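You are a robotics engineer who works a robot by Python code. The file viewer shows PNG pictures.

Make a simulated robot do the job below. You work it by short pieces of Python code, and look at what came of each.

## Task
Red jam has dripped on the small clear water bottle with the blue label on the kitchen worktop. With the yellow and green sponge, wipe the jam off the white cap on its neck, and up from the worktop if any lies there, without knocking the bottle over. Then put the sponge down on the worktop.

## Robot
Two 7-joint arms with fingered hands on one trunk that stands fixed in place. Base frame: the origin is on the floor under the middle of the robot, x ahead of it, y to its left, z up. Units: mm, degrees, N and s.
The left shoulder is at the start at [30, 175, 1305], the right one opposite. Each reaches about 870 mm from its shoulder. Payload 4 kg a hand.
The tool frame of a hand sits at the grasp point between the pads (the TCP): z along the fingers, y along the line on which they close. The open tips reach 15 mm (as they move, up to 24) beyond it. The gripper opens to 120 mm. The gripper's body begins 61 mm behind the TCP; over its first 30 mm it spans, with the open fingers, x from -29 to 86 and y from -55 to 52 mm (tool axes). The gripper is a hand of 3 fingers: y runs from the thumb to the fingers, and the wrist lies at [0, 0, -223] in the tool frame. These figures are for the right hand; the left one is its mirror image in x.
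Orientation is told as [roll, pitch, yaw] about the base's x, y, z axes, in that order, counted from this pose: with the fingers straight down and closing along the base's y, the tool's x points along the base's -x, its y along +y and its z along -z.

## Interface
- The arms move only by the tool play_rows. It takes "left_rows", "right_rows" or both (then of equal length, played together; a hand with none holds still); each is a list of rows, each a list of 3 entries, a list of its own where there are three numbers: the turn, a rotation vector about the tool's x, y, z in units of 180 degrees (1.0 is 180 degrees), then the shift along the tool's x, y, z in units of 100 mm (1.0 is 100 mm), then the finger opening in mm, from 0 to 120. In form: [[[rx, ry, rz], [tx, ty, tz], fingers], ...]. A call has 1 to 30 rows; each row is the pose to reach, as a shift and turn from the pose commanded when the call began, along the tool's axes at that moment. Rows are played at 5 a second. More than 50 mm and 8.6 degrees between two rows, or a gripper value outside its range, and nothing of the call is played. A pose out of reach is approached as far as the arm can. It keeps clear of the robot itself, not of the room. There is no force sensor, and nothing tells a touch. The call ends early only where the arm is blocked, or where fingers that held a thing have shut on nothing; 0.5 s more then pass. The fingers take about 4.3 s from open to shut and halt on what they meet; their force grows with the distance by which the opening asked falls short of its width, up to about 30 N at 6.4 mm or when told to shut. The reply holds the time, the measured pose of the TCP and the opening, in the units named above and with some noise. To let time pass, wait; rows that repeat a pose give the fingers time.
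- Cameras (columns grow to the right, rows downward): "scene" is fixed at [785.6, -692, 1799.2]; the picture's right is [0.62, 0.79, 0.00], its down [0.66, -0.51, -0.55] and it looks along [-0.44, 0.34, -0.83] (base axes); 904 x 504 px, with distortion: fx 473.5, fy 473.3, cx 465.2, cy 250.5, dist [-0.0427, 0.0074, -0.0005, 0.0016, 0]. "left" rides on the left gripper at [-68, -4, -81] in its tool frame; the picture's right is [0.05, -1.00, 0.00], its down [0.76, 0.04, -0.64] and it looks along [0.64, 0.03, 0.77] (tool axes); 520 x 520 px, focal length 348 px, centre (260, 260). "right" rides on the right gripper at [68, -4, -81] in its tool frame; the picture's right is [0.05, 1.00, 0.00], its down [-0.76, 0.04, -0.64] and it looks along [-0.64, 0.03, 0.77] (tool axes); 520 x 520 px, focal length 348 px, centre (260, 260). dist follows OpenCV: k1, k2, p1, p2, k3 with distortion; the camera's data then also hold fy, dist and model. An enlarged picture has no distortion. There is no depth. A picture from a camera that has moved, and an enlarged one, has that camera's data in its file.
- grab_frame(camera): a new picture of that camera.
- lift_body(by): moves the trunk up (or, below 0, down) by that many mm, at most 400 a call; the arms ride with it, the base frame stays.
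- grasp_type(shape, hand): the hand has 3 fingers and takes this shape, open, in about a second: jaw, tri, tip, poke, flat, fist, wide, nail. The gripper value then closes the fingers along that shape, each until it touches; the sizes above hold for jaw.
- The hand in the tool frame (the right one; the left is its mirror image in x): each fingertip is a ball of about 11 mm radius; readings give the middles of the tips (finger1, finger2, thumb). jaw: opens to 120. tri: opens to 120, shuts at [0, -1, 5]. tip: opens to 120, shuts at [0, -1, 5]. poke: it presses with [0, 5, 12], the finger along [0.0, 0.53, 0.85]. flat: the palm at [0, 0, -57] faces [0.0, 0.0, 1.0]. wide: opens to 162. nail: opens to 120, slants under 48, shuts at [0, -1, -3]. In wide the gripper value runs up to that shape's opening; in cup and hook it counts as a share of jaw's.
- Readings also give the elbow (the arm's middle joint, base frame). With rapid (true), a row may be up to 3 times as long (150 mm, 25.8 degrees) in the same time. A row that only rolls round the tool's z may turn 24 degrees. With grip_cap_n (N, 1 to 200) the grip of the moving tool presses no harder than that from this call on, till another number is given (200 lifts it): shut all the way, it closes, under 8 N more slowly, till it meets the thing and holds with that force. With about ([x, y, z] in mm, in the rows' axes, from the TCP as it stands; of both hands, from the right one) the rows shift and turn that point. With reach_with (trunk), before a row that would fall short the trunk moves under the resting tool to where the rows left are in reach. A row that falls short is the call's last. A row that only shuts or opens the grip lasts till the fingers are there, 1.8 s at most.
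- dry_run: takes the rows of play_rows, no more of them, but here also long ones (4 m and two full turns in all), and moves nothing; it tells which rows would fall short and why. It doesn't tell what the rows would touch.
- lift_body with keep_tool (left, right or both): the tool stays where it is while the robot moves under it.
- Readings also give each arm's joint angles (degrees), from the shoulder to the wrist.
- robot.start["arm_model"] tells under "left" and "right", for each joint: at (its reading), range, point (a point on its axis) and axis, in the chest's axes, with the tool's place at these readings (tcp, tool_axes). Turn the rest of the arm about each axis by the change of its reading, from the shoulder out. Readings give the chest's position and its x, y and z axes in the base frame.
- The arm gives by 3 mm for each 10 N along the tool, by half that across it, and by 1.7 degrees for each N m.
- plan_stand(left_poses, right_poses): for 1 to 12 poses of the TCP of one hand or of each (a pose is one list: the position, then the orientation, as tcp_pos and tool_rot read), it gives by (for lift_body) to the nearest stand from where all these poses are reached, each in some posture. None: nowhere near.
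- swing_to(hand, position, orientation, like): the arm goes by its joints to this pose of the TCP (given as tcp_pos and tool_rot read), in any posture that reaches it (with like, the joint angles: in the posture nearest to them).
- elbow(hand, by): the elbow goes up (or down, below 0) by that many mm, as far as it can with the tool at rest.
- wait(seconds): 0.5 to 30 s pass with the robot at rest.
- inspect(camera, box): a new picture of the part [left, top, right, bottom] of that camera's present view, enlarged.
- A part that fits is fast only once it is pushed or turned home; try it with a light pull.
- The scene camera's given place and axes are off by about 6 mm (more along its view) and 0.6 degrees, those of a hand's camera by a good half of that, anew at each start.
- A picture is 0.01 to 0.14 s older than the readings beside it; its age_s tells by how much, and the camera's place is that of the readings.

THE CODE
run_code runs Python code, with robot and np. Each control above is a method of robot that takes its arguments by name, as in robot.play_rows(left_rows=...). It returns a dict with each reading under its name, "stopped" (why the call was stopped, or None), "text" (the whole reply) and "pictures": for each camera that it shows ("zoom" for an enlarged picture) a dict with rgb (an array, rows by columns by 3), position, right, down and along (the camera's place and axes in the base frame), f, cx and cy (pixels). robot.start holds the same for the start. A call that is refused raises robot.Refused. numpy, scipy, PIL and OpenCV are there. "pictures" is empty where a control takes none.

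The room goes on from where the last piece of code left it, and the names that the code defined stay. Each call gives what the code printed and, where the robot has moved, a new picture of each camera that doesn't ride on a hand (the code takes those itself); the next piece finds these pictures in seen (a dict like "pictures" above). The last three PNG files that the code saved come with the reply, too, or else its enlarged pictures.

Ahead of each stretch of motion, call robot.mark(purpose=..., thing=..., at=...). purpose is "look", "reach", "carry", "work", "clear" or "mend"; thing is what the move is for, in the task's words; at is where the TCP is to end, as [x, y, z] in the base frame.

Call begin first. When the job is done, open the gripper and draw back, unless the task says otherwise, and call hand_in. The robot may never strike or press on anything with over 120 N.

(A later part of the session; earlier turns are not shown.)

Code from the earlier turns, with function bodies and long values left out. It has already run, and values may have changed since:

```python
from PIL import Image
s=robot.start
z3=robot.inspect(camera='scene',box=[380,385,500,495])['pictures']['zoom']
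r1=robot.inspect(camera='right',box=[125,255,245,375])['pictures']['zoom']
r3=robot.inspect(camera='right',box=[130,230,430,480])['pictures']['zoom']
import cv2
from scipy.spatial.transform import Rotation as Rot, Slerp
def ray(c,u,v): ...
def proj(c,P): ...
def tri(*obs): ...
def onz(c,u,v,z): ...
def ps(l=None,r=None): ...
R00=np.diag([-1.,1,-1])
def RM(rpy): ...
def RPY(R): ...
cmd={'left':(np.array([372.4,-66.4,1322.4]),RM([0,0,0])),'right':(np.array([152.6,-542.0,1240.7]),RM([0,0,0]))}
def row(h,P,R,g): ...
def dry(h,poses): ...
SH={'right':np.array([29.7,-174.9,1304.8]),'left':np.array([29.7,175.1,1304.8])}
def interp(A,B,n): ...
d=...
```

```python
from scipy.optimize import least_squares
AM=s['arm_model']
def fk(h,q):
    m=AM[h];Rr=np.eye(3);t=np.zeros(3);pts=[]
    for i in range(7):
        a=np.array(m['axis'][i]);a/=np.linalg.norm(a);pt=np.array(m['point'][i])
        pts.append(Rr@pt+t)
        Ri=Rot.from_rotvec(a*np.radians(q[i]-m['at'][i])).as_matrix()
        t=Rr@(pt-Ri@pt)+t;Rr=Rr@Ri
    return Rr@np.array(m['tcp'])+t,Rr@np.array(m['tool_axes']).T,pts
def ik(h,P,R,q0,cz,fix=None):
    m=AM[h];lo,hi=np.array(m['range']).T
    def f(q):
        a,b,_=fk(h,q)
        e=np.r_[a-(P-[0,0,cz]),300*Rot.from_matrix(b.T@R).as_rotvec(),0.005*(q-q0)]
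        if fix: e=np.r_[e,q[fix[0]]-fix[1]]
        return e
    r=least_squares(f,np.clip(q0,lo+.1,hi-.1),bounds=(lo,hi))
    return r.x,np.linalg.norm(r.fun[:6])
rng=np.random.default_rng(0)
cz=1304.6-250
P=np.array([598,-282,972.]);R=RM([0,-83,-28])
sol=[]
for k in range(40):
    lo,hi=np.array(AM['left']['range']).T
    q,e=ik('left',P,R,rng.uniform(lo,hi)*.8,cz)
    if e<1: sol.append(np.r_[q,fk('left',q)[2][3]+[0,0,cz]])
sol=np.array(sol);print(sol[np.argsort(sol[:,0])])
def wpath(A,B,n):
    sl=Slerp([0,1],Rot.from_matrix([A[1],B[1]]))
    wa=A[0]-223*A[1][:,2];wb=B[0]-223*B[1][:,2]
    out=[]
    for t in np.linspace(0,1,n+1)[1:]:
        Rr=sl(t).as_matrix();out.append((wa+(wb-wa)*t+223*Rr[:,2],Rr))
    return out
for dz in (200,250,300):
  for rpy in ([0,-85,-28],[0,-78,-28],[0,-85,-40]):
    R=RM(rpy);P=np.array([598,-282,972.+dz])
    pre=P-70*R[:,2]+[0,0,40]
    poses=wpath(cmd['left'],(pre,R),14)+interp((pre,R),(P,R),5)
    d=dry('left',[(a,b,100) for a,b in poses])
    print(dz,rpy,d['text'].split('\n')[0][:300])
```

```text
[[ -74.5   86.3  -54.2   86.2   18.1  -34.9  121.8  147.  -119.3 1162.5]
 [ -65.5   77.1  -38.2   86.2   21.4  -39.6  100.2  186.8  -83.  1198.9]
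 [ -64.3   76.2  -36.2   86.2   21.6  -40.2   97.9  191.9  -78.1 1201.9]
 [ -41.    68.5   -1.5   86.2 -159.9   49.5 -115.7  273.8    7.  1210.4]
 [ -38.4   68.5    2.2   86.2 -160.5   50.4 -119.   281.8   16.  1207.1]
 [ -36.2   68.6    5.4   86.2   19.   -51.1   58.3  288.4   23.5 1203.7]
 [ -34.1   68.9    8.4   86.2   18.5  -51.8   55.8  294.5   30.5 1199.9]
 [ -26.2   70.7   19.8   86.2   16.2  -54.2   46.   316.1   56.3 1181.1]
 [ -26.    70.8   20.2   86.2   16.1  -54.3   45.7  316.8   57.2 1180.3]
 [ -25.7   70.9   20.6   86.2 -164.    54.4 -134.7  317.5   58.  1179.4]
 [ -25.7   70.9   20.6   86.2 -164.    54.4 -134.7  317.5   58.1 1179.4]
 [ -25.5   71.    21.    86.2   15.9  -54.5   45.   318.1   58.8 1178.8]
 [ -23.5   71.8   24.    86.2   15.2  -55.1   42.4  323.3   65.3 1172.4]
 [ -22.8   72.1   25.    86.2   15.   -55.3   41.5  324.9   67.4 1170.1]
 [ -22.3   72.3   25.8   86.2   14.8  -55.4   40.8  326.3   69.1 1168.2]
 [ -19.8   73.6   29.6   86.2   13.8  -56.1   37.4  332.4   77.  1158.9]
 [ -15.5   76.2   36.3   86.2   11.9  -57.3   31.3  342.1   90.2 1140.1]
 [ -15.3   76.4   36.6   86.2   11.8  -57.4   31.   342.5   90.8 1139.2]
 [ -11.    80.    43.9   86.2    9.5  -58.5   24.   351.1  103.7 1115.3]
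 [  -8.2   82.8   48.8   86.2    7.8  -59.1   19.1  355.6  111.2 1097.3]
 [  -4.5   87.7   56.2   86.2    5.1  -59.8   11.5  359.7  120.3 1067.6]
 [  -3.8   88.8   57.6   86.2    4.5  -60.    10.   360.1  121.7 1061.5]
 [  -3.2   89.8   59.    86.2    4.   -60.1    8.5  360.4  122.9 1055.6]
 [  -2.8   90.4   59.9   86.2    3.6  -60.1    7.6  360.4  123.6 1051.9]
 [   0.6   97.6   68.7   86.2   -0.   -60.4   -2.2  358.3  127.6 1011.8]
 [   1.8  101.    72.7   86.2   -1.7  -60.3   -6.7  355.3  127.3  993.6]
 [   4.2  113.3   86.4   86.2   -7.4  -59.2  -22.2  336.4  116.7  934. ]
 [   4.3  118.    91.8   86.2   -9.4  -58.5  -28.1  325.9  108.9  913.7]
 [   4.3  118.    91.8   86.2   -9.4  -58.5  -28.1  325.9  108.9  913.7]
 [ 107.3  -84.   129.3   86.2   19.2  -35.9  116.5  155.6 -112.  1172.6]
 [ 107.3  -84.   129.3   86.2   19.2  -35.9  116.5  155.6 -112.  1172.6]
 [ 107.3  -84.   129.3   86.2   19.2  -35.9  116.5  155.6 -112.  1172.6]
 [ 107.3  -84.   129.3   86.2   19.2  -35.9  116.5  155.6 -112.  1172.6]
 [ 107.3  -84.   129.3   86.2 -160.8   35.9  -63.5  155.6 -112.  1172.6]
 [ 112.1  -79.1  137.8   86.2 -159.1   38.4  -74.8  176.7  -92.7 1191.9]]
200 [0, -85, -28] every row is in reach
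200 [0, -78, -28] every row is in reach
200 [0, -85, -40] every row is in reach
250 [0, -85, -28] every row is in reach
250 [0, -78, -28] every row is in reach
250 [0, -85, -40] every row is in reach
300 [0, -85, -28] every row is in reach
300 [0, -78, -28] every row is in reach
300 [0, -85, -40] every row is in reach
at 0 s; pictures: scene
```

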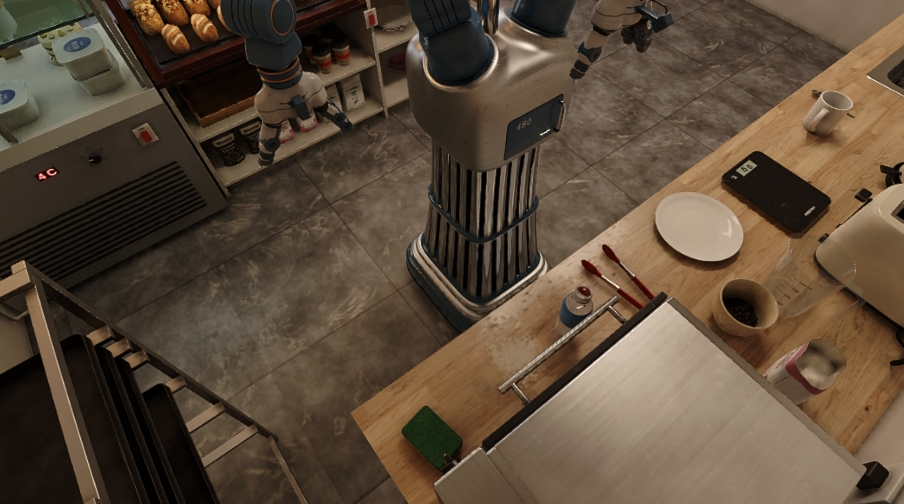

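```python
last={}
def show(r,hs=('left','right')):
    print('t',r.get('clock'),'stopped',r['stopped'],'chest',r.get('chest position'))
    for h in hs:
        print(h,r[h+'_tcp_pos'],r[h+'_tool_rot'],'w',r[h+'_grip_width'],'tips',r[h+'_fingertips'],'\n   q',r[h+'_joint angles'],'elbow',r[h+'_elbow'],'\n   cmd',cmd[h][0],RPY(cmd[h][1]))
def play(h,poses,**kw):
    global last
    r=robot.play_rows(**{h+'_rows':[row(h,*q) for q in poses]},**kw)
    cmd[h]=(np.array(poses[-1][0],float),poses[-1][1]);last=r
    show(r,(h,))
    if r['stopped']: print(r['text'])
    return r
def ease(n):
    t=np.linspace(0,1,n+1)[1:];return 0.35*t+0.65*(3*t*t-2*t**3)
def bez(pts,t):
    pts=[np.array(a,float) for a in pts]
    while len(pts)>1: pts=[a+(b-a)*t for a,b in zip(pts,pts[1:])]
    return pts[0]
def path(h,pts,R,g,step=44,ang=7.5,nmin=2):
    P0,R0_=cmd[h];sl=Slerp([0,1],Rot.from_matrix([R0_,R]))
    tot=np.degrees(Rot.from_matrix(R0_.T@R).magnitude())
    for n in range(nmin,31):
        ts=np.clip(ease(n),0,1);Ps=np.array([P0]+[bez([P0]+list(pts),t) for t in ts])
        if np.linalg.norm(np.diff(Ps,axis=0),axis=1).max()<=step and np.diff(np.r_[0,ts]).max()*tot<=ang: break
    return [(Ps[i+1],sl(t).as_matrix(),g) for i,t in enumerate(ts)]
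def save(c,name,k=2):
    im=Image.fromarray(c['rgb']);im.resize((im.width*k,im.height*k),Image.LANCZOS).save(name)
Rg=RM([-3,-30,4])
# check the path in the present trunk's terms first
print(dry('right',path('right',[[400,-620,1040+230],[540,-630,1012+230]],Rg,92)+[(np.array([580,-630,947+230]),Rg,92)])['text'].split('\n')[0])
robot.mark(purpose='reach',thing='yellow and green sponge',at=[580,-630,947])
r=robot.lift_body(by=-230);
dzz=r['chest position'][2]-1304.6
for h in cmd: cmd[h]=(cmd[h][0]+[0,0,-230],cmd[h][1])
show(r)
pp=path('right',[[400,-620,1040],[540,-630,1012]],Rg,92)
d=dry('right',pp)['text'];print(len(pp),d)
if d.startswith('every'):
    r=play('right',pp)
    R1=robot.grab_frame(camera='right')['pictures']['right'];save(R1,'R1.png')
```

```text
every row is in reach
t 3.4 stopped None chest [0.4, 0.0, 1074.8]
left [373.4, -66.7, 1092.8] [0.0, 0.0, -0.1] w 119.7 tips [[-14.7, 71.2, 4.4], [15.0, 71.0, 4.9], [-0.4, -71.3, 3.3]] 
   q [-53.7, 27.9, -15.7, 95.8, -8.7, 70.2, 132.8] elbow [146.3, 133.2, 1383.7] 
   cmd [ 372.4  -66.4 1092.4] [0. 0. 0.]
right [151.9, -542.6, 1011.6] [0.0, 0.0, 0.1] w 119.8 tips [[16.1, 70.1, 4.7], [-15.2, 71.1, 5.0], [0.2, -72.2, 3.0]] 
   q [24.2, -5.5, -40.0, 111.9, -14.7, 54.9, -148.0] elbow [16.3, -307.5, 1381.2] 
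   cmd [ 152.6 -542.  1010.7] [0. 0. 0.]
13 every row is in reach
right fingertips at the last pose, as now bent (base frame): [[526.0, -561.0, 997.0], [552.0, -560.0, 1012.0], [544.0, -702.0, 1013.0]]
t 6.4 stopped None chest [0.5, 0.0, 1074.7]
right [538.9, -630.5, 1012.4] [-2.8, -29.9, 3.9] w 91.1 tips [[15.0, 56.4, 4.5], [-14.2, 55.8, 4.9], [0.2, -56.6, 2.6]] 
   q [34.6, 41.9, -21.8, 46.8, 26.9, 59.2, -152.0] elbow [227.0, -395.0, 1236.1] 
   cmd [ 540. -630. 1012.] [ -3. -30.   4.]
at 6 s; pictures: scene, R1.png
```

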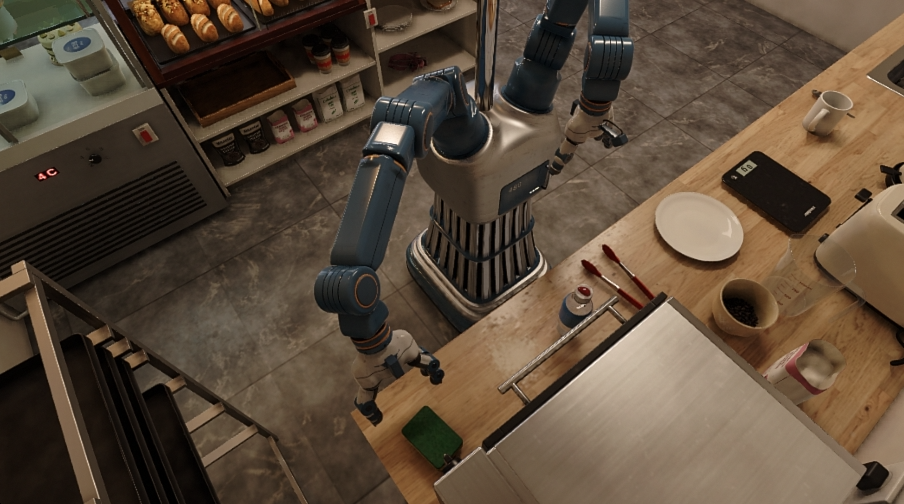

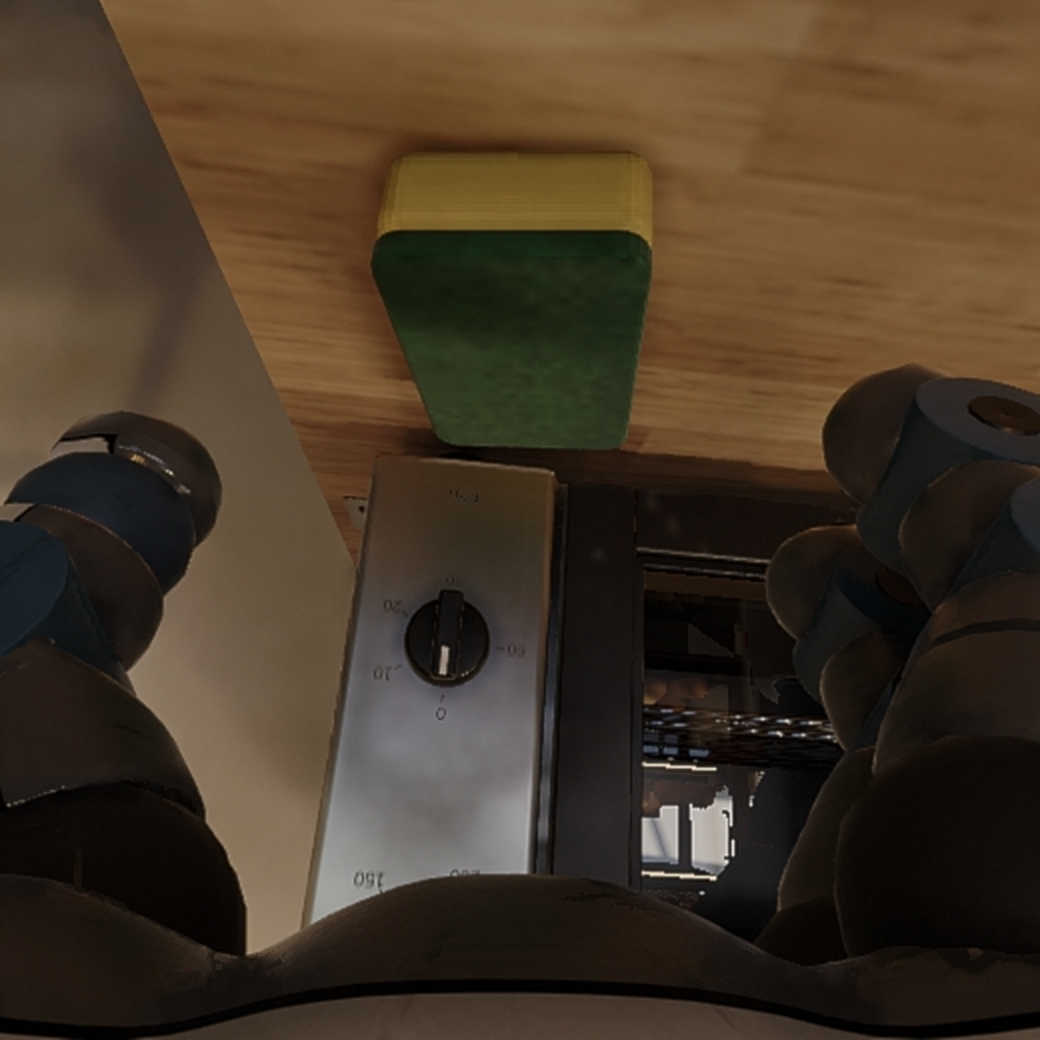

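```python
print({k:v for k,v in R1.items() if k!='rgb'})
def pert(c,e):
    A=np.array([c['right'],c['down'],c['along']]).T
    B=A@Rot.from_rotvec(np.radians(e[3:])).as_matrix()
    d=dict(c);d['position']=np.array(c['position'])+A@e[:3];d['right'],d['down'],d['along']=B.T
    return d
def linedist(c,u,v,A,D):
    o,d=ray(c,u,v);n=np.cross(d,D);n/=np.linalg.norm(n);return (A-o)@n
# edges: (camera key, cam, u, v, edge)
E=[('r',R1,191.5,151,'TR'),('r',R1,212,203,'TR'),('r',R1,324,150,'TL'),('r',R1,315.7,208,'TL'),('r',R1,235,223,'TF'),('r',R1,300,224.3,'TF'),('r',R1,215,76.5,'BN'),('r',R1,305,76,'BN'),
 ('r',r1,221,365,'TR'),('r',r1,254,443,'TR'),('r',r1,290,466,'TF'),('r',r1,385,460,'TF'),('r',r1,250,271,'BN'),('r',r1,350,264,'BN'),('r',r1,385,298,'BL'),('r',r1,408,377,'BL'),
 ('s',z3,300,181,'TN'),('s',z3,365,109,'TN'),('s',z3,420,116,'TL'),('s',z3,535,229,'TL'),('s',z3,540,284,'TF'),('s',z3,512,315,'TF')]
def spres(x):
    cx,cy,yaw,Lh,Wh,zb,zt=x[:7];es={'r':x[7:13],'s':x[13:19]};Cn=x[19:21]
    a=np.array([np.cos(np.radians(yaw)),np.sin(np.radians(yaw)),0]);b=np.array([-a[1],a[0],0]);out=[]
    for k,c,u,v,e in E:
        C=np.array([cx,cy,zt if e[0]=='T' else zb])
        A,D={'R':(C-Wh*b,a),'L':(C+Wh*b,a),'N':(C-Lh*a,b),'F':(C+Lh*a,b)}[e[1]]
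        out.append(linedist(pert(c,es[k]),u,v,A,D)/0.7)
    K=np.r_[Cn,zb]
    for k,c,u,v in (('s',z3,48,130),('r',r1,54,106)):
        o,d=ray(pert(c,es[k]),u,v);out+=list(np.cross(K-o,d)/0.7)
    for k,c,u,v in (('s',z3,283,505),('r',r1,146,515),('r',R1,50,0),('r',R1,150,222)):
        out.append(linedist(pert(c,es[k]),u,v,K,np.array([1.,0,0]))/0.8)
    return np.r_[out,x[7:10]/2,x[10:13]/.25,x[13:16]/[4,4,7],x[16:19]/.4]
f=least_squares(spres,np.r_[606,-627,9,47,32,916,946,np.zeros(12),476,-719])
print(f.x,f.fun);print(np.sqrt(np.diag(np.linalg.inv(f.jac.T@f.jac)))[:7])
print('knob',tri((R1,223,319),(r3,99,343)))
print('panel bottom',tri((R1,188,227),(r3,77,285)),tri((R1,277,235),(r3,143,287)))
```

```text
{'position': array([ 439.6, -635.4, 1050. ]), 'right': array([-0.1,  1. , -0.1]), 'down': array([0.3, 0.1, 0.9]), 'along': array([ 0.9,  0.1, -0.3]), 'f': 347.9, 'cx': 260.0, 'cy': 260.0, 'age_s': 0.026}
[ 609.3 -626.4    9.6   47.2   32.2  913.4  942.9   -0.1    0.1    0.3
    0.2    0.3   -0.2    0.7    1.1   -0.2   -0.1    0.     0.   478.
 -718.6] [ 0.  -0.1 -0.2  0.4 -0.3  0.6 -0.1 -0.1  0.   0.   0.  -0.2 -0.1 -0.5
 -0.1 -0.4 -0.3  0.9  0.6 -0.2 -0.3  0.2  0.1 -0.5 -0.   0.2  0.6 -0.
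 -0.5 -0.1  0.2  0.1 -0.   0.   0.2  1.   1.  -0.8  0.2  0.3 -0.  -0.3
  0.1  0. ]
[2.3 2.  0.4 0.5 0.4 2.6 2.4]
knob (array([ 697.1, -643.7, 1005.1]), [1.3, 1.3])
panel bottom (array([ 715.4, -682.8,  925.9]), [1.7, 1.7]) (array([ 708.9, -606. ,  928.9]), [1.8, 1.8])
at 6 s; pictures: none, as the robot has not moved
```

```python
ZT=914
Rg=RM([-1.5,-30,2]);Pg=np.array([583.6,-630.2,939.8])
pp=path('right',[[570,-630,975],Pg],Rg,88,step=22)
d=dry('right',pp)['text'];print(len(pp),d)
if d.startswith('every'):
    robot.mark(purpose='reach',thing='yellow and green sponge',at=Pg.tolist())
    r=play('right',pp)
    R2=robot.grab_frame(camera='right')['pictures']['right'];save(R2,'R2.png')
    z4=robot.inspect(camera='scene',box=[360,370,500,495])['pictures']['zoom'];save(z4,'z4.png',1)
```

```text
6 every row is in reach
right fingertips at the last pose, as now bent (base frame): [[571.0, -575.0, 927.0], [597.0, -574.0, 942.0], [586.0, -687.0, 939.0]]
t 7.8 stopped None chest [0.6, 0.1, 1074.6]
right [583.3, -629.8, 940.0] [-1.6, -30.4, 2.0] w 89.4 tips [[14.4, 54.0, 5.5], [-15.0, 54.2, 4.4], [-0.2, -55.4, 4.3]] 
   q [37.0, 55.9, -20.0, 32.7, 27.8, 58.4, -147.6] elbow [259.9, -402.5, 1161.1] 
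   cmd [ 583.6 -630.2  939.8] [ -1.5 -30.    2. ]
at 8 s; pictures: scene, R2.png, z4.png
```

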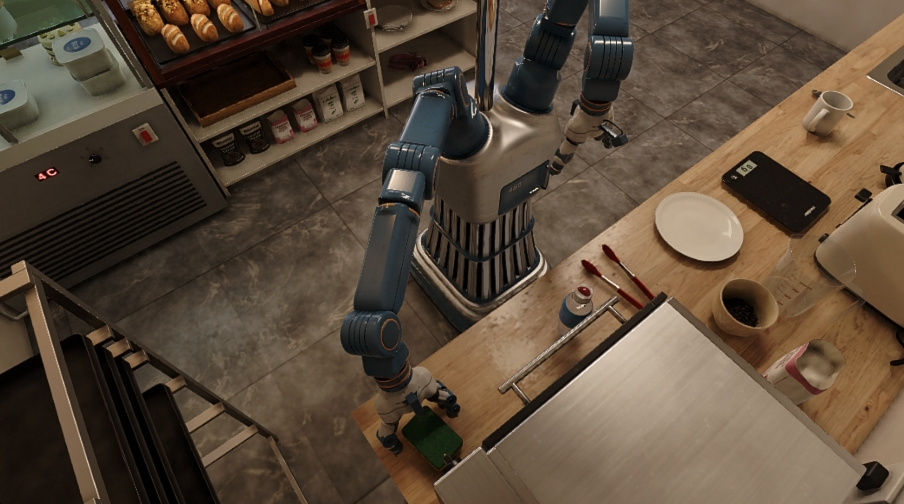

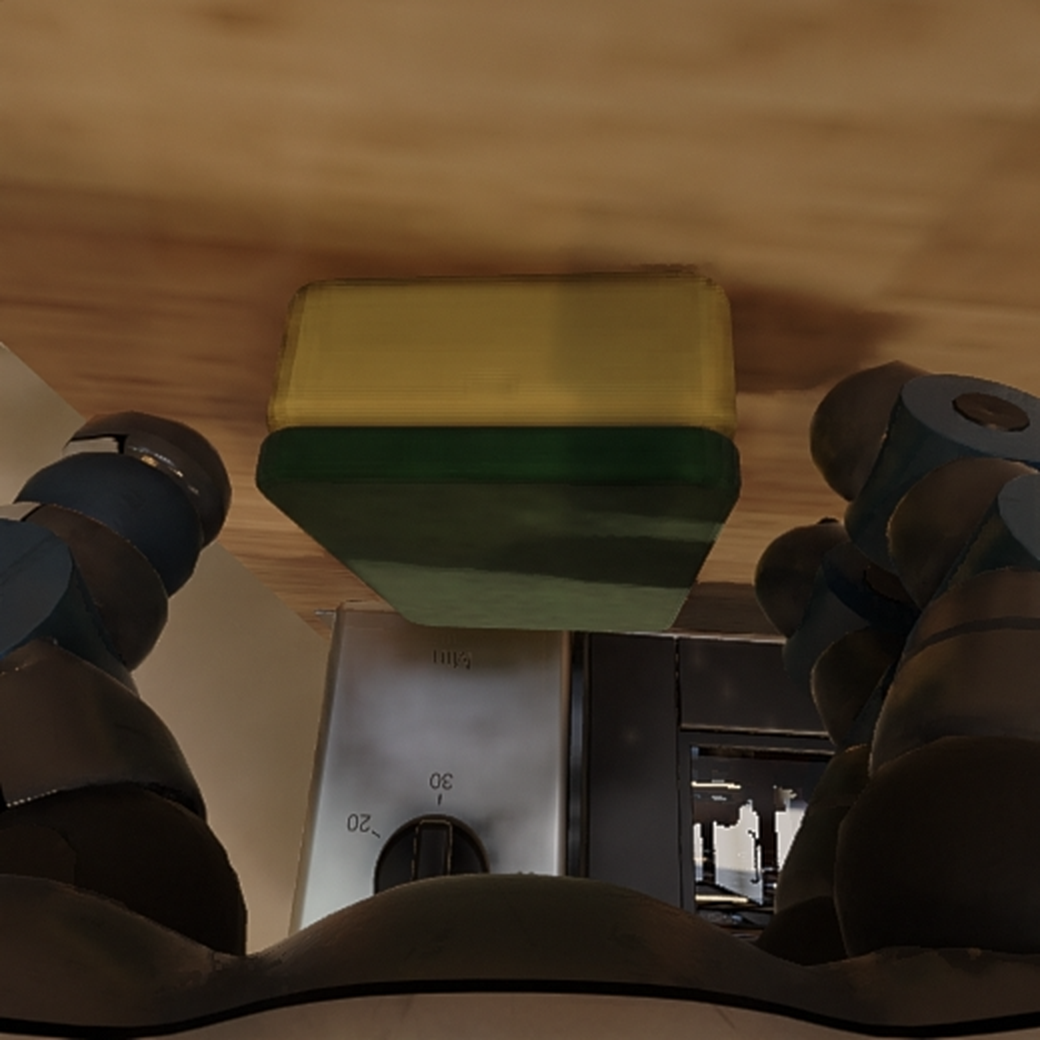

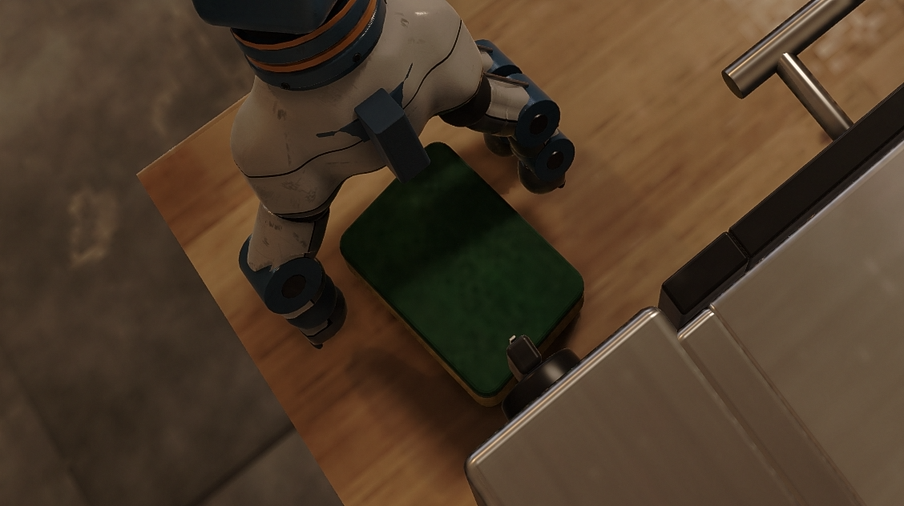

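```python
E+=[('r',R2,150,265,'TR'),('r',R2,190,299.5,'TR'),('r',R2,362,265,'TL'),('r',R2,346,297,'TL'),('r',R2,225,314,'TF'),('r',R2,320,316.5,'TF'),('r',R2,175,139.3,'BN'),('r',R2,330,135.5,'BN'),('r',R2,175,239.5,'TN'),('r',R2,330,242.5,'TN')]
f=least_squares(spres,f.x)
print(f.x,f.fun);print(np.sqrt(np.diag(np.linalg.inv(f.jac.T@f.jac)))[:7])
tips=np.array(r['right_tcp_pos'])+np.array(r['right_fingertips'])@RM(r['right_tool_rot']).T
print(tips)
im=cv2.resize(R2['rgb'],(1040,1040),interpolation=cv2.INTER_CUBIC)
im=(255*(im/255.)**.6).astype(np.uint8)
for c,col in((R2,(255,0,0)),(pert(R2,f.x[7:13]),(0,255,255))):
    for t in tips:
        u=proj(c,t)[0]*2;dist=(t-c['position'])@c['along']
        cv2.circle(im,tuple(int(a) for a in u),int(11*696/dist),col,1)
Image.fromarray(im).save('o.png')
```

```text
[ 609.7 -626.4    9.7   47.    32.   912.9  943.    -0.2    0.1    0.6
    0.2    0.3   -0.2    0.7    1.4    1.1   -0.2    0.    -0.   478.6
 -718.8] [ 0.  -0.1  0.1  0.6 -0.   0.8 -0.1 -0.2  0.  -0.1  0.2 -0.  -0.3 -0.6
 -0.  -0.4 -0.2  1.   0.5 -0.3 -0.5  0.   0.2 -0.  -0.6  0.  -0.3  0.4
  0.1  0.4 -0.4 -0.7  0.2 -0.4 -0.   0.2  0.6 -0.  -0.3 -0.2  0.1 -0.
 -0.1  0.   0.3  0.9  1.  -0.7  0.2  0.3  0.2 -0.4  0.1 -0.1]
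[2.  2.  0.4 0.4 0.3 2.2 2. ]
[[ 572.6 -576.3  926.7]
 [ 597.3 -575.2  942.5]
 [ 586.8 -685.2  937.7]]
at 8 s; pictures: o.png
```

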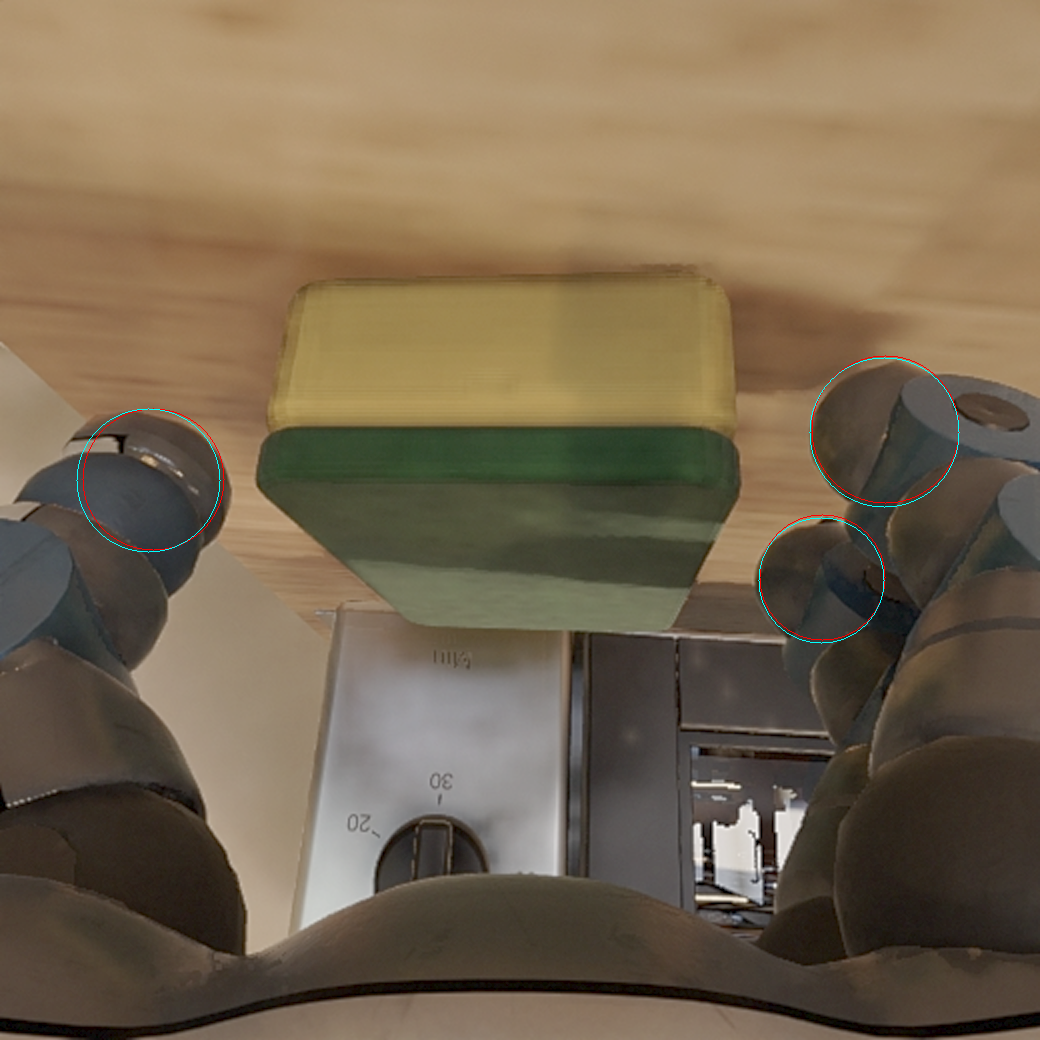

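```python
ZT=913
Pg=np.array([583.6,-630.2,937.8])
robot.mark(purpose='reach',thing='yellow and green sponge',at=Pg.tolist())
r=play('right',[(Pg,Rg,76),(Pg,Rg,0)],grip_cap_n=20)
rg=r
R3=robot.grab_frame(camera='right')['pictures']['right'];save(R3,'R3.png')
z5=robot.inspect(camera='scene',box=[360,370,500,495])['pictures']['zoom'];save(z5,'z5.png',1)
print(r['text'])
```

```text
t 13.1 stopped None chest [-0.4, 0.2, 1074.9]
right [583.1, -630.0, 940.6] [-1.6, -30.1, 1.9] w 22.6 tips [[15.1, 5.8, 5.3], [-16.0, 2.4, 4.1], [-0.3, -36.4, 1.5]] 
   q [37.1, 56.3, -20.0, 31.8, 27.7, 59.0, -147.3] elbow [256.1, -404.2, 1160.5] 
   cmd [ 583.6 -630.2  937.8] [ -1.5 -30.    2. ]
clock: 13.1
left_tcp_pos: [372.3, -66.1, 1092.9]
left_tool_rot: [0.0, 0.0, -0.1]
left_grip_width: 119.7
left_shape: jaw
left_fingertips: [[-14.7, 71.2, 4.4], [15.0, 71.0, 4.9], [-0.4, -71.3, 3.3]]
left_joint angles: [-53.7, 27.9, -15.7, 95.8, -8.7, 70.1, 132.8]
left_elbow: [146.3, 133.2, 1383.7]
right_tcp_pos: [583.1, -630.0, 940.6]
right_tool_rot: [-1.6, -30.1, 1.9]
right_grip_width: 22.6
right_shape: jaw
right_fingertips: [[15.1, 5.8, 5.3], [-16.0, 2.4, 4.1], [-0.3, -36.4, 1.5]]
right_joint angles: [37.1, 56.3, -20.0, 31.8, 27.7, 59.0, -147.3]
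right_elbow: [256.1, -404.2, 1160.5]
right joints allow a turn about the tool's z of: [320.0, -30.0]
trunk travel left (down, up): [-136.0, 404.0]
chest position: [-0.4, 0.2, 1074.9]
chest axes: [[1.0, 0.0, 0.0002], [0.0, 1.0, -0.0005], [-0.0002, 0.0005, 1.0]]
at 13 s; pictures: scene, R3.png, z5.png
```

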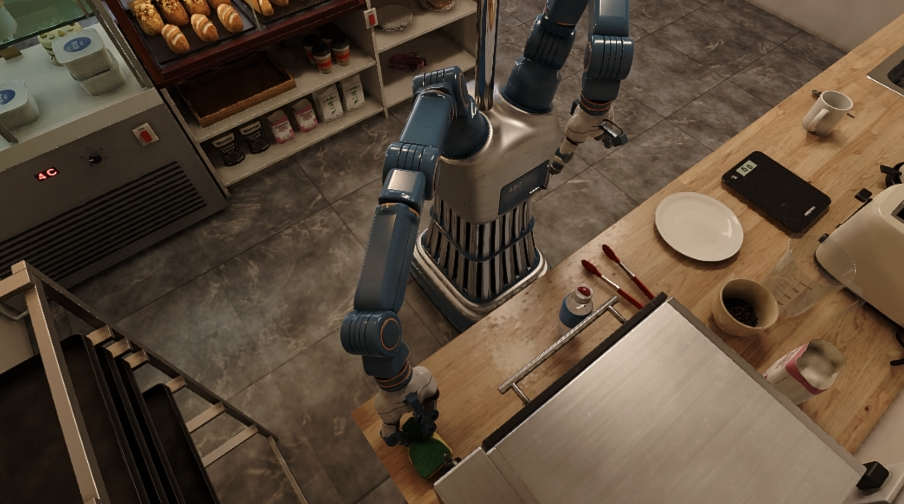

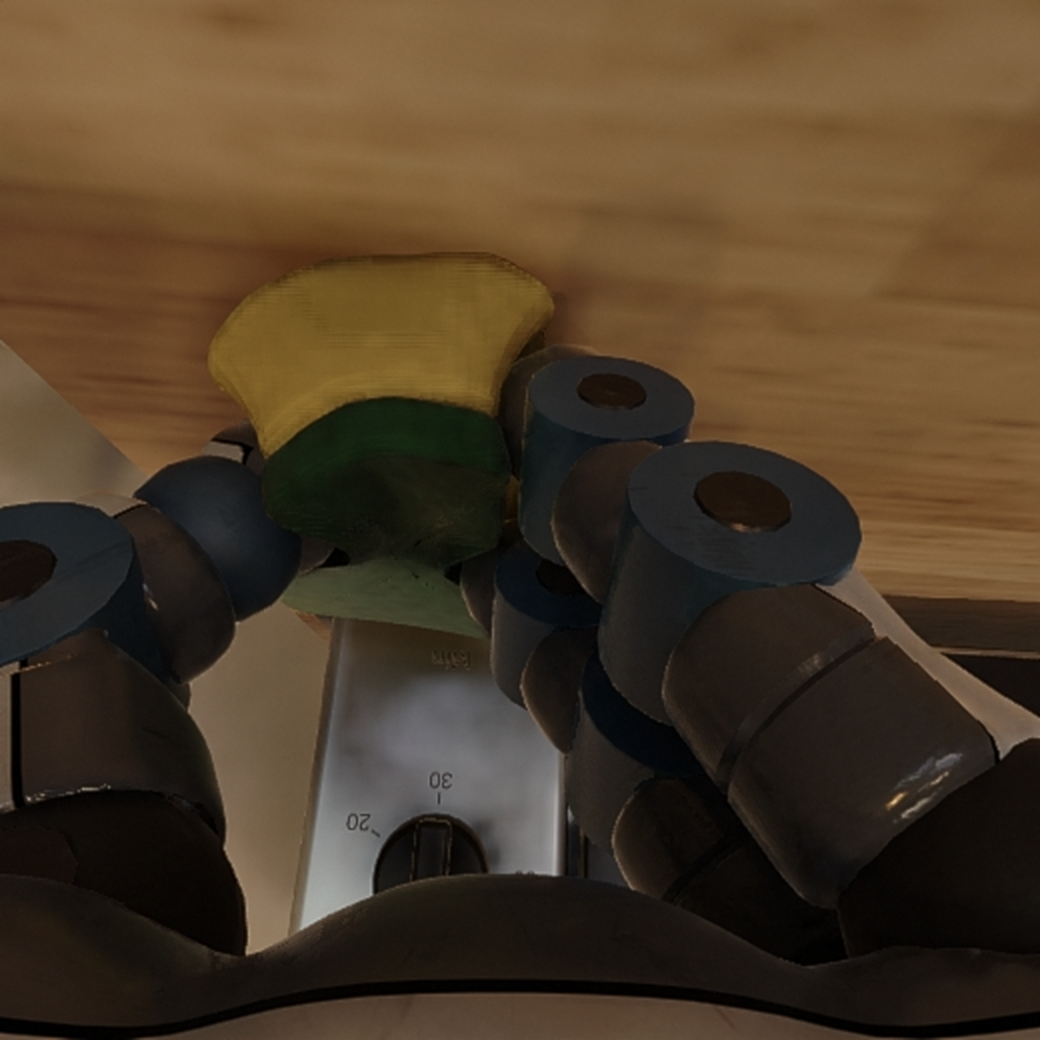

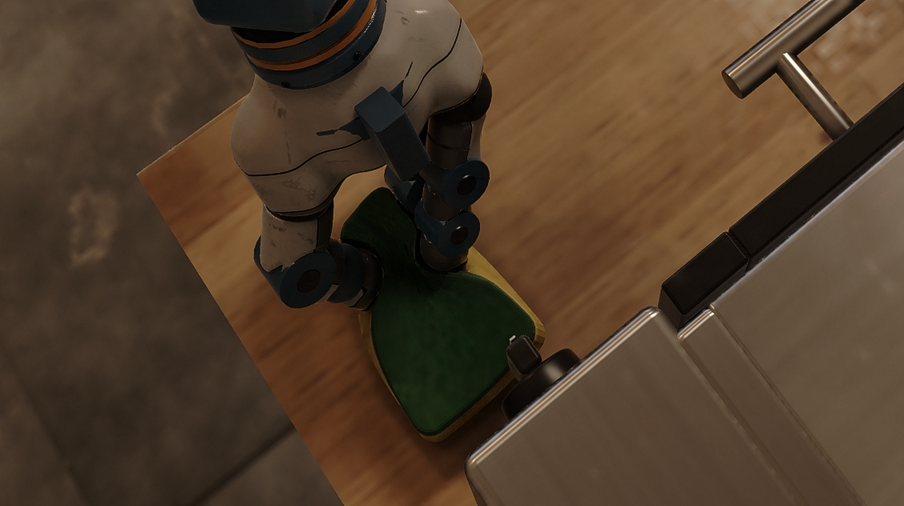

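```python
robot.mark(purpose='carry',thing='yellow and green sponge',at=[560,-380,1115])
pp=path('right',[[583,-629,958],[575,-615,972]],Rg,0,step=12)
print(len(pp))
r=play('right',pp)
R4=robot.grab_frame(camera='right')['pictures']['right'];save(R4,'R4.png')
z6=robot.inspect(camera='scene',box=[360,360,500,485])['pictures']['zoom'];save(z6,'z6.png',1)
```

```text
5
t 14.7 stopped None chest [0.0, -0.3, 1074.6]
right [574.0, -613.7, 972.6] [-1.4, -30.1, 2.0] w 12.2 tips [[18.0, -4.0, 0.8], [-14.9, -9.0, -2.7], [-0.5, -26.1, 1.2]] 
   q [32.5, 48.8, -23.9, 42.7, 29.7, 57.0, -148.9] elbow [252.3, -390.9, 1203.8] 
   cmd [ 575. -615.  972.] [ -1.5 -30.    2. ]
at 15 s; pictures: scene, R4.png, z6.png
```

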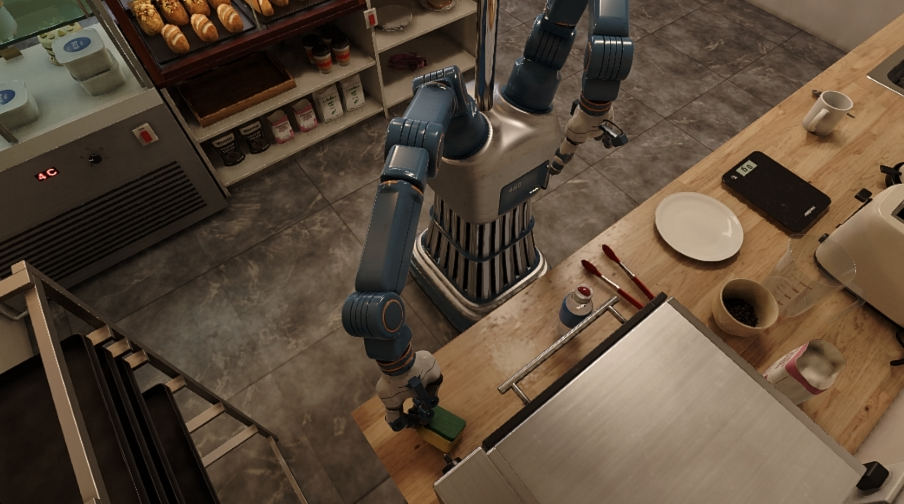

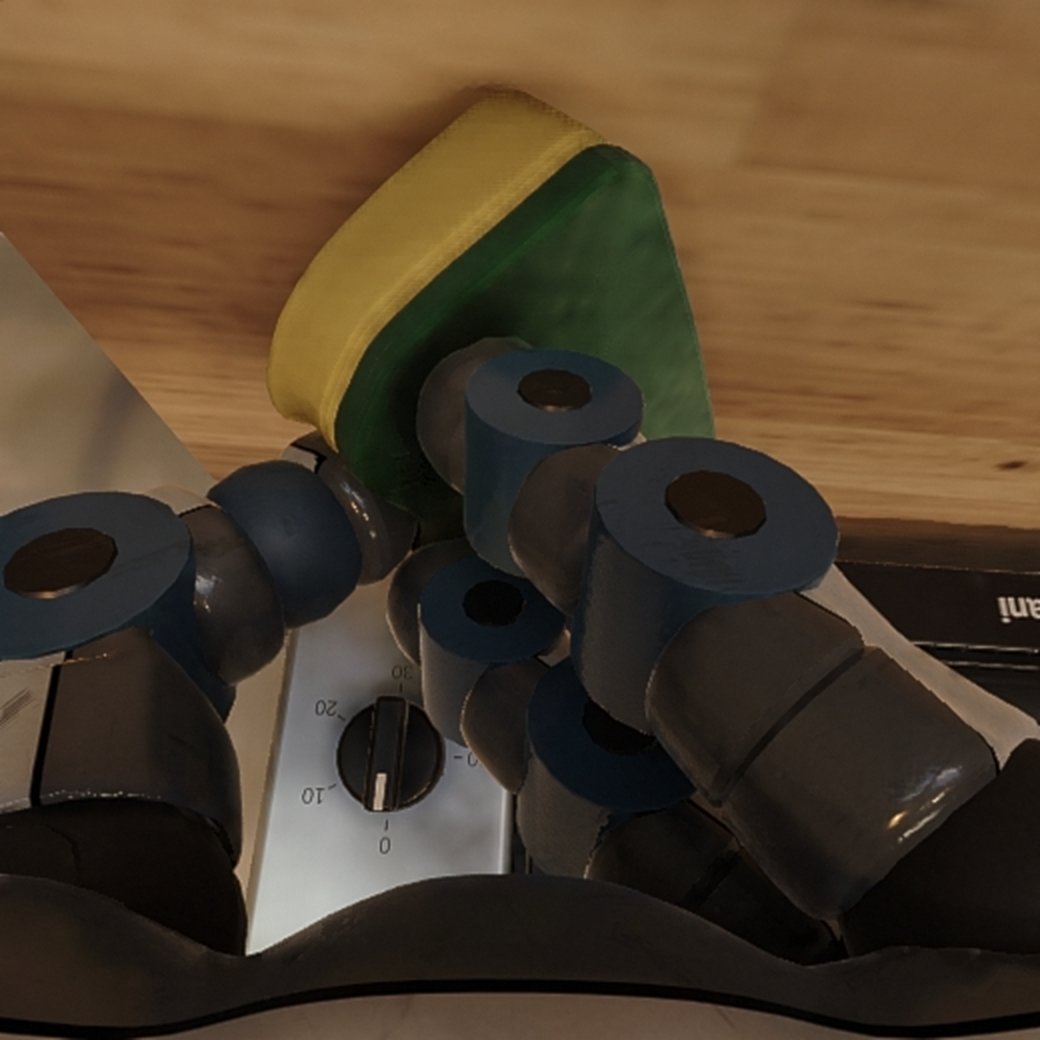

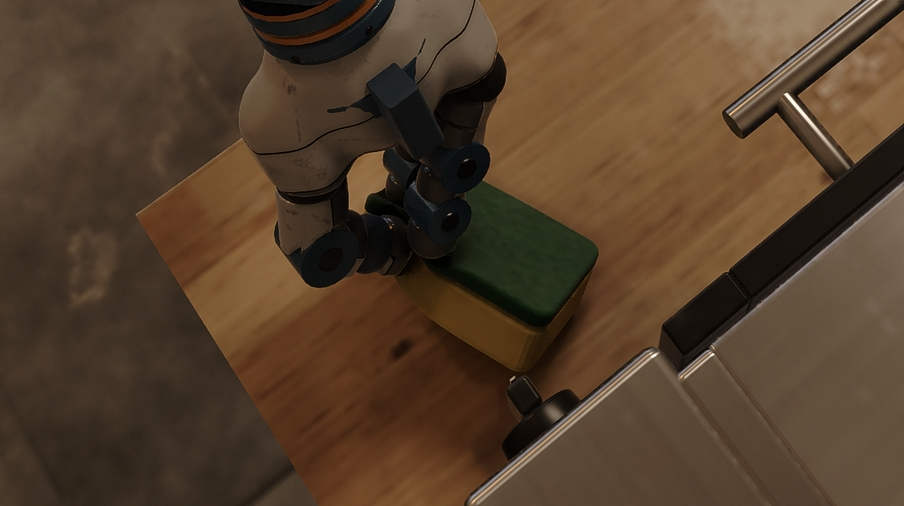

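```python
er=f.x[7:13].copy();es=f.x[13:19].copy()
def boxfit(obs,x0,half=(47,32,15)):
    def res(x):
        Rb=Rot.from_euler('xyz',x[3:],degrees=True).as_matrix();out=[]
        for c,u,v,e in obs:
            e=np.array(e);A=x[:3]+Rb@(e*half);D=Rb@(e==0)
            out.append(linedist(c,u,v,A,D))
        return np.array(out)
    return least_squares(res,x0)
c4=pert(R4,er);c6=pert(z6,es)
obs=[(c4,332,103,(0,1,1)),(c4,356,212,(0,1,1)),(c4,232,53,(-1,0,-1)),(c4,190,93,(-1,0,-1)),(c4,270,50,(-1,1,0)),
     (c6,490,185,(0,1,1)),(c6,580,233,(0,1,1)),(c6,591,270,(1,0,1)),(c6,557,313,(1,0,1)),(c6,465,343,(0,-1,-1)),(c6,505,367,(0,-1,-1)),(c6,540,355,(1,0,-1))]
b=boxfit(obs,[600,-610,940,-30,0,20]);print(b.x,b.fun)
Rb=Rot.from_euler('xyz',b.x[3:],degrees=True).as_matrix()
for e in [(-1,1,-1),(1,1,-1),(1,-1,-1),(-1,-1,-1),(-1,-1,1),(1,-1,1)]: print(e,b.x[:3]+Rb@(np.array(e)*[47,32,15]))
print(np.array(r['right_tcp_pos'])+np.array(r['right_fingertips'])@RM(r['right_tool_rot']).T)
print('flour extent',onz(r3,283,212,ZT),onz(r3,385,210,ZT),onz(r3,325,168,ZT),onz(r3,310,248,ZT))
```

```text
[ 596.8 -612.4  947.   -45.     1.3   24.8] [-0.2 -1.2  0.8  1.7 -0.7  1.2  1.3 -2.6 -0.1  0.5 -0.   1. ]
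(-1, 1, -1) [ 548.5 -621.5  914.9]
(1, 1, -1) [ 633.8 -582.1  912.7]
(1, -1, -1) [ 653.7 -622.7  958. ]
(-1, -1, -1) [ 568.4 -662.2  960.1]
(-1, -1, 1) [ 559.9 -642.7  981.3]
(1, -1, 1) [ 645.2 -603.3  979.2]
[[ 558.9 -618.2  963. ]
 [ 585.7 -622.2  982.6]
 [ 575.6 -639.8  972.4]]
flour extent [ 587.2 -456.5  913. ] [ 578.3 -349.   913. ] [ 517.5 -422.8  913. ] [ 648.6 -418.8  913. ]
at 15 s; pictures: none, as the robot has not moved
```

```python
Rl=RM([0,-30,-24]);Pl=np.array([535,-634,955.])
pp=path('right',[[562,-632,967],Pl],Rl,0,step=12,ang=5)
d=dry('right',pp)['text'];print(len(pp),d)
if d.startswith('every'):
    robot.mark(purpose='mend',thing='yellow and green sponge',at=Pl.tolist())
    r=play('right',pp)
    R5=robot.grab_frame(camera='right')['pictures']['right'];save(R5,'R5.png')
    z7=robot.inspect(camera='scene',box=[345,360,485,485])['pictures']['zoom'];save(z7,'z7.png',1)
```

```text
7 every row is in reach
right fingertips at the last pose, as now bent (base frame): [[519.0, -631.0, 945.0], [541.0, -647.0, 965.0], [524.0, -658.0, 954.0]]
t 16.5 stopped None chest [-0.1, -0.1, 1074.6]
right [534.7, -634.3, 955.7] [-0.1, -30.2, -24.0] w 11.2 tips [[15.9, -1.8, 1.4], [-16.1, -10.6, -3.9], [-0.5, -26.1, 1.2]] 
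   q [25.2, 41.4, -32.2, 63.8, 28.7, 38.5, -129.5] elbow [239.4, -368.0, 1249.6] 
   cmd [ 535. -634.  955.] [  0. -30. -24.]
at 17 s; pictures: scene, R5.png, z7.png
```

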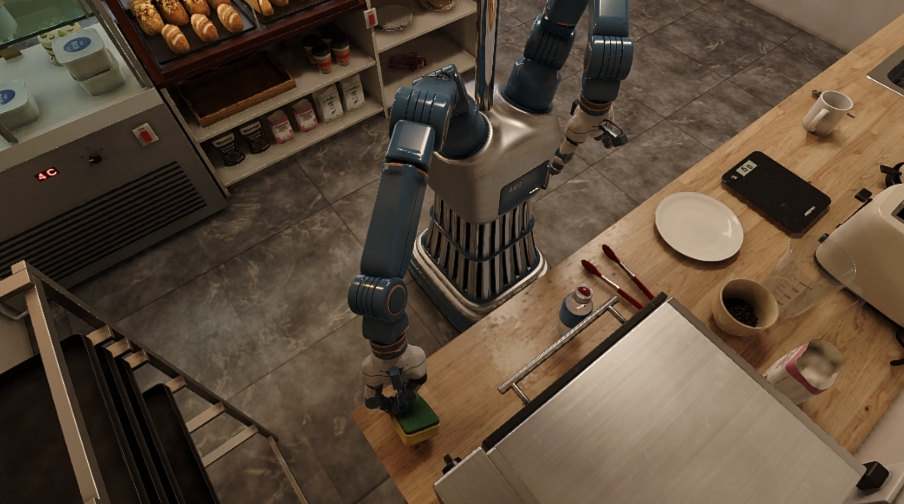

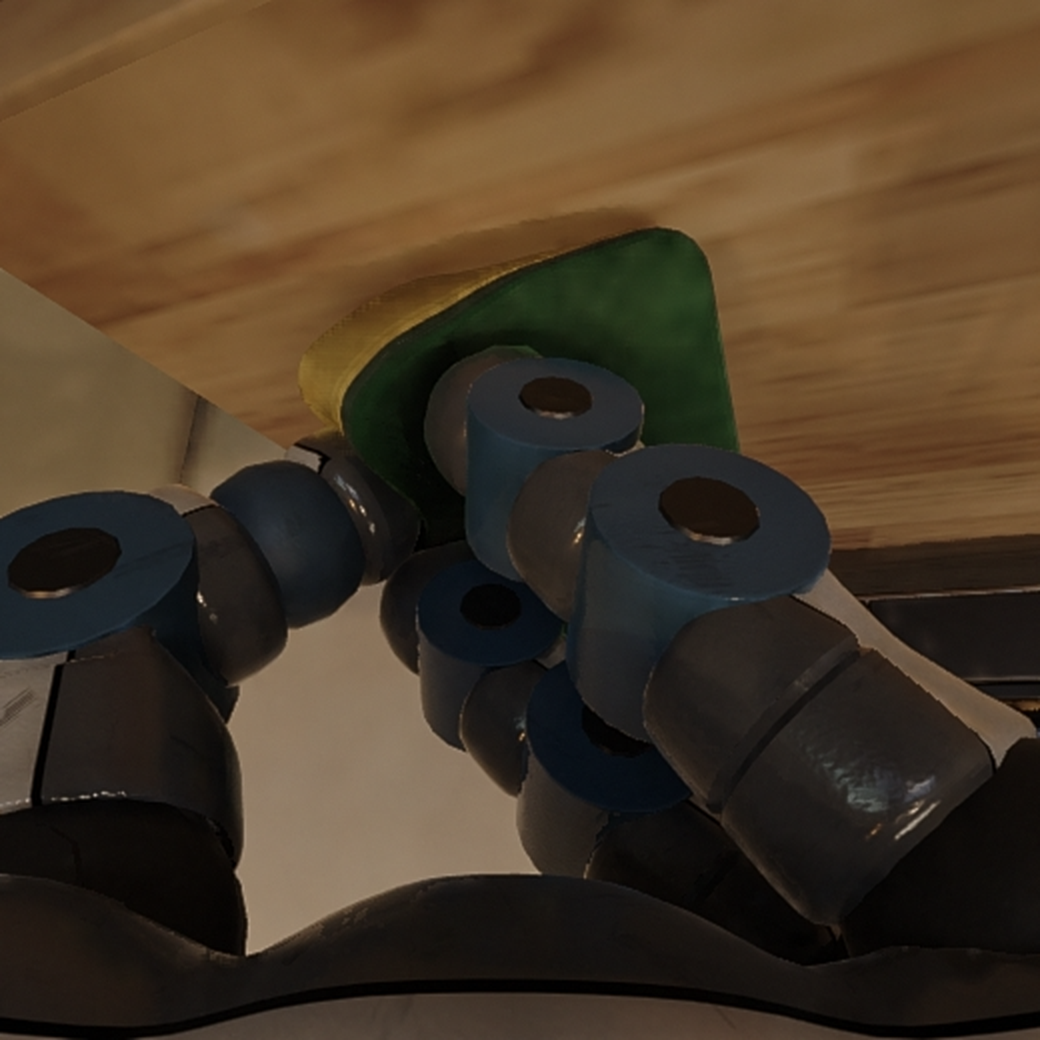

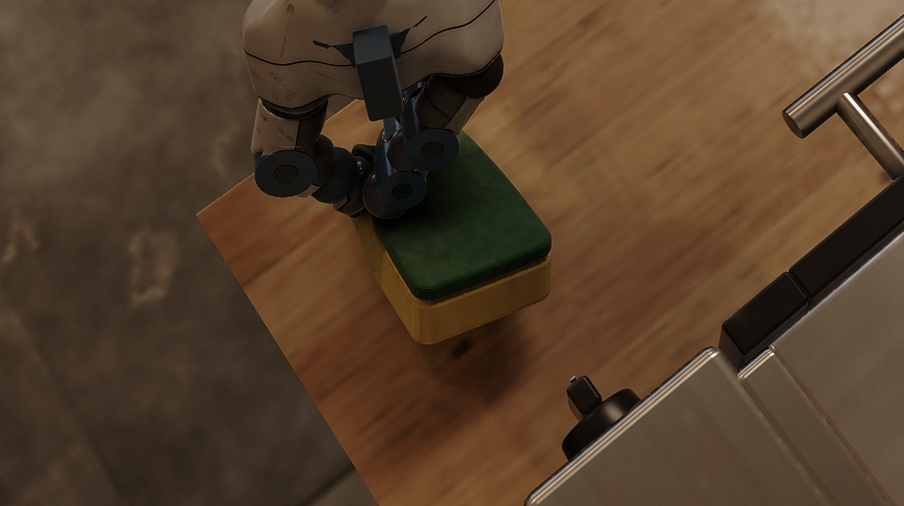

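```python
Rg=RM([0,-20,-6]);Pp=np.array([536,-629,972.])
robot.mark(purpose='mend',thing='yellow and green sponge',at=Pp.tolist())
pp=[(Pl,Rl,34)]+path('right',[[535,-633,970],Pp],Rg,88,step=8,ang=3.2)
print(len(pp))
r=play('right',pp)
R6=robot.grab_frame(camera='right')['pictures']['right'];save(R6,'R6.png')
z8=robot.inspect(camera='scene',box=[345,360,485,485])['pictures']['zoom'];save(z8,'z8.png',1)
```

```text
10
t 19.5 stopped None chest [0.9, -1.0, 1076.0]
right [535.9, -629.7, 970.7] [-0.3, -19.9, -5.7] w 88.6 tips [[15.5, 55.1, 3.6], [-14.5, 55.6, 4.6], [-0.1, -54.4, 4.1]] 
   q [31.9, 49.7, -29.2, 38.5, 23.6, 65.7, -137.7] elbow [254.7, -391.0, 1199.9] 
   cmd [ 536. -629.  972.] [ -0. -20.  -6.]
at 20 s; pictures: scene, R6.png, z8.png
```

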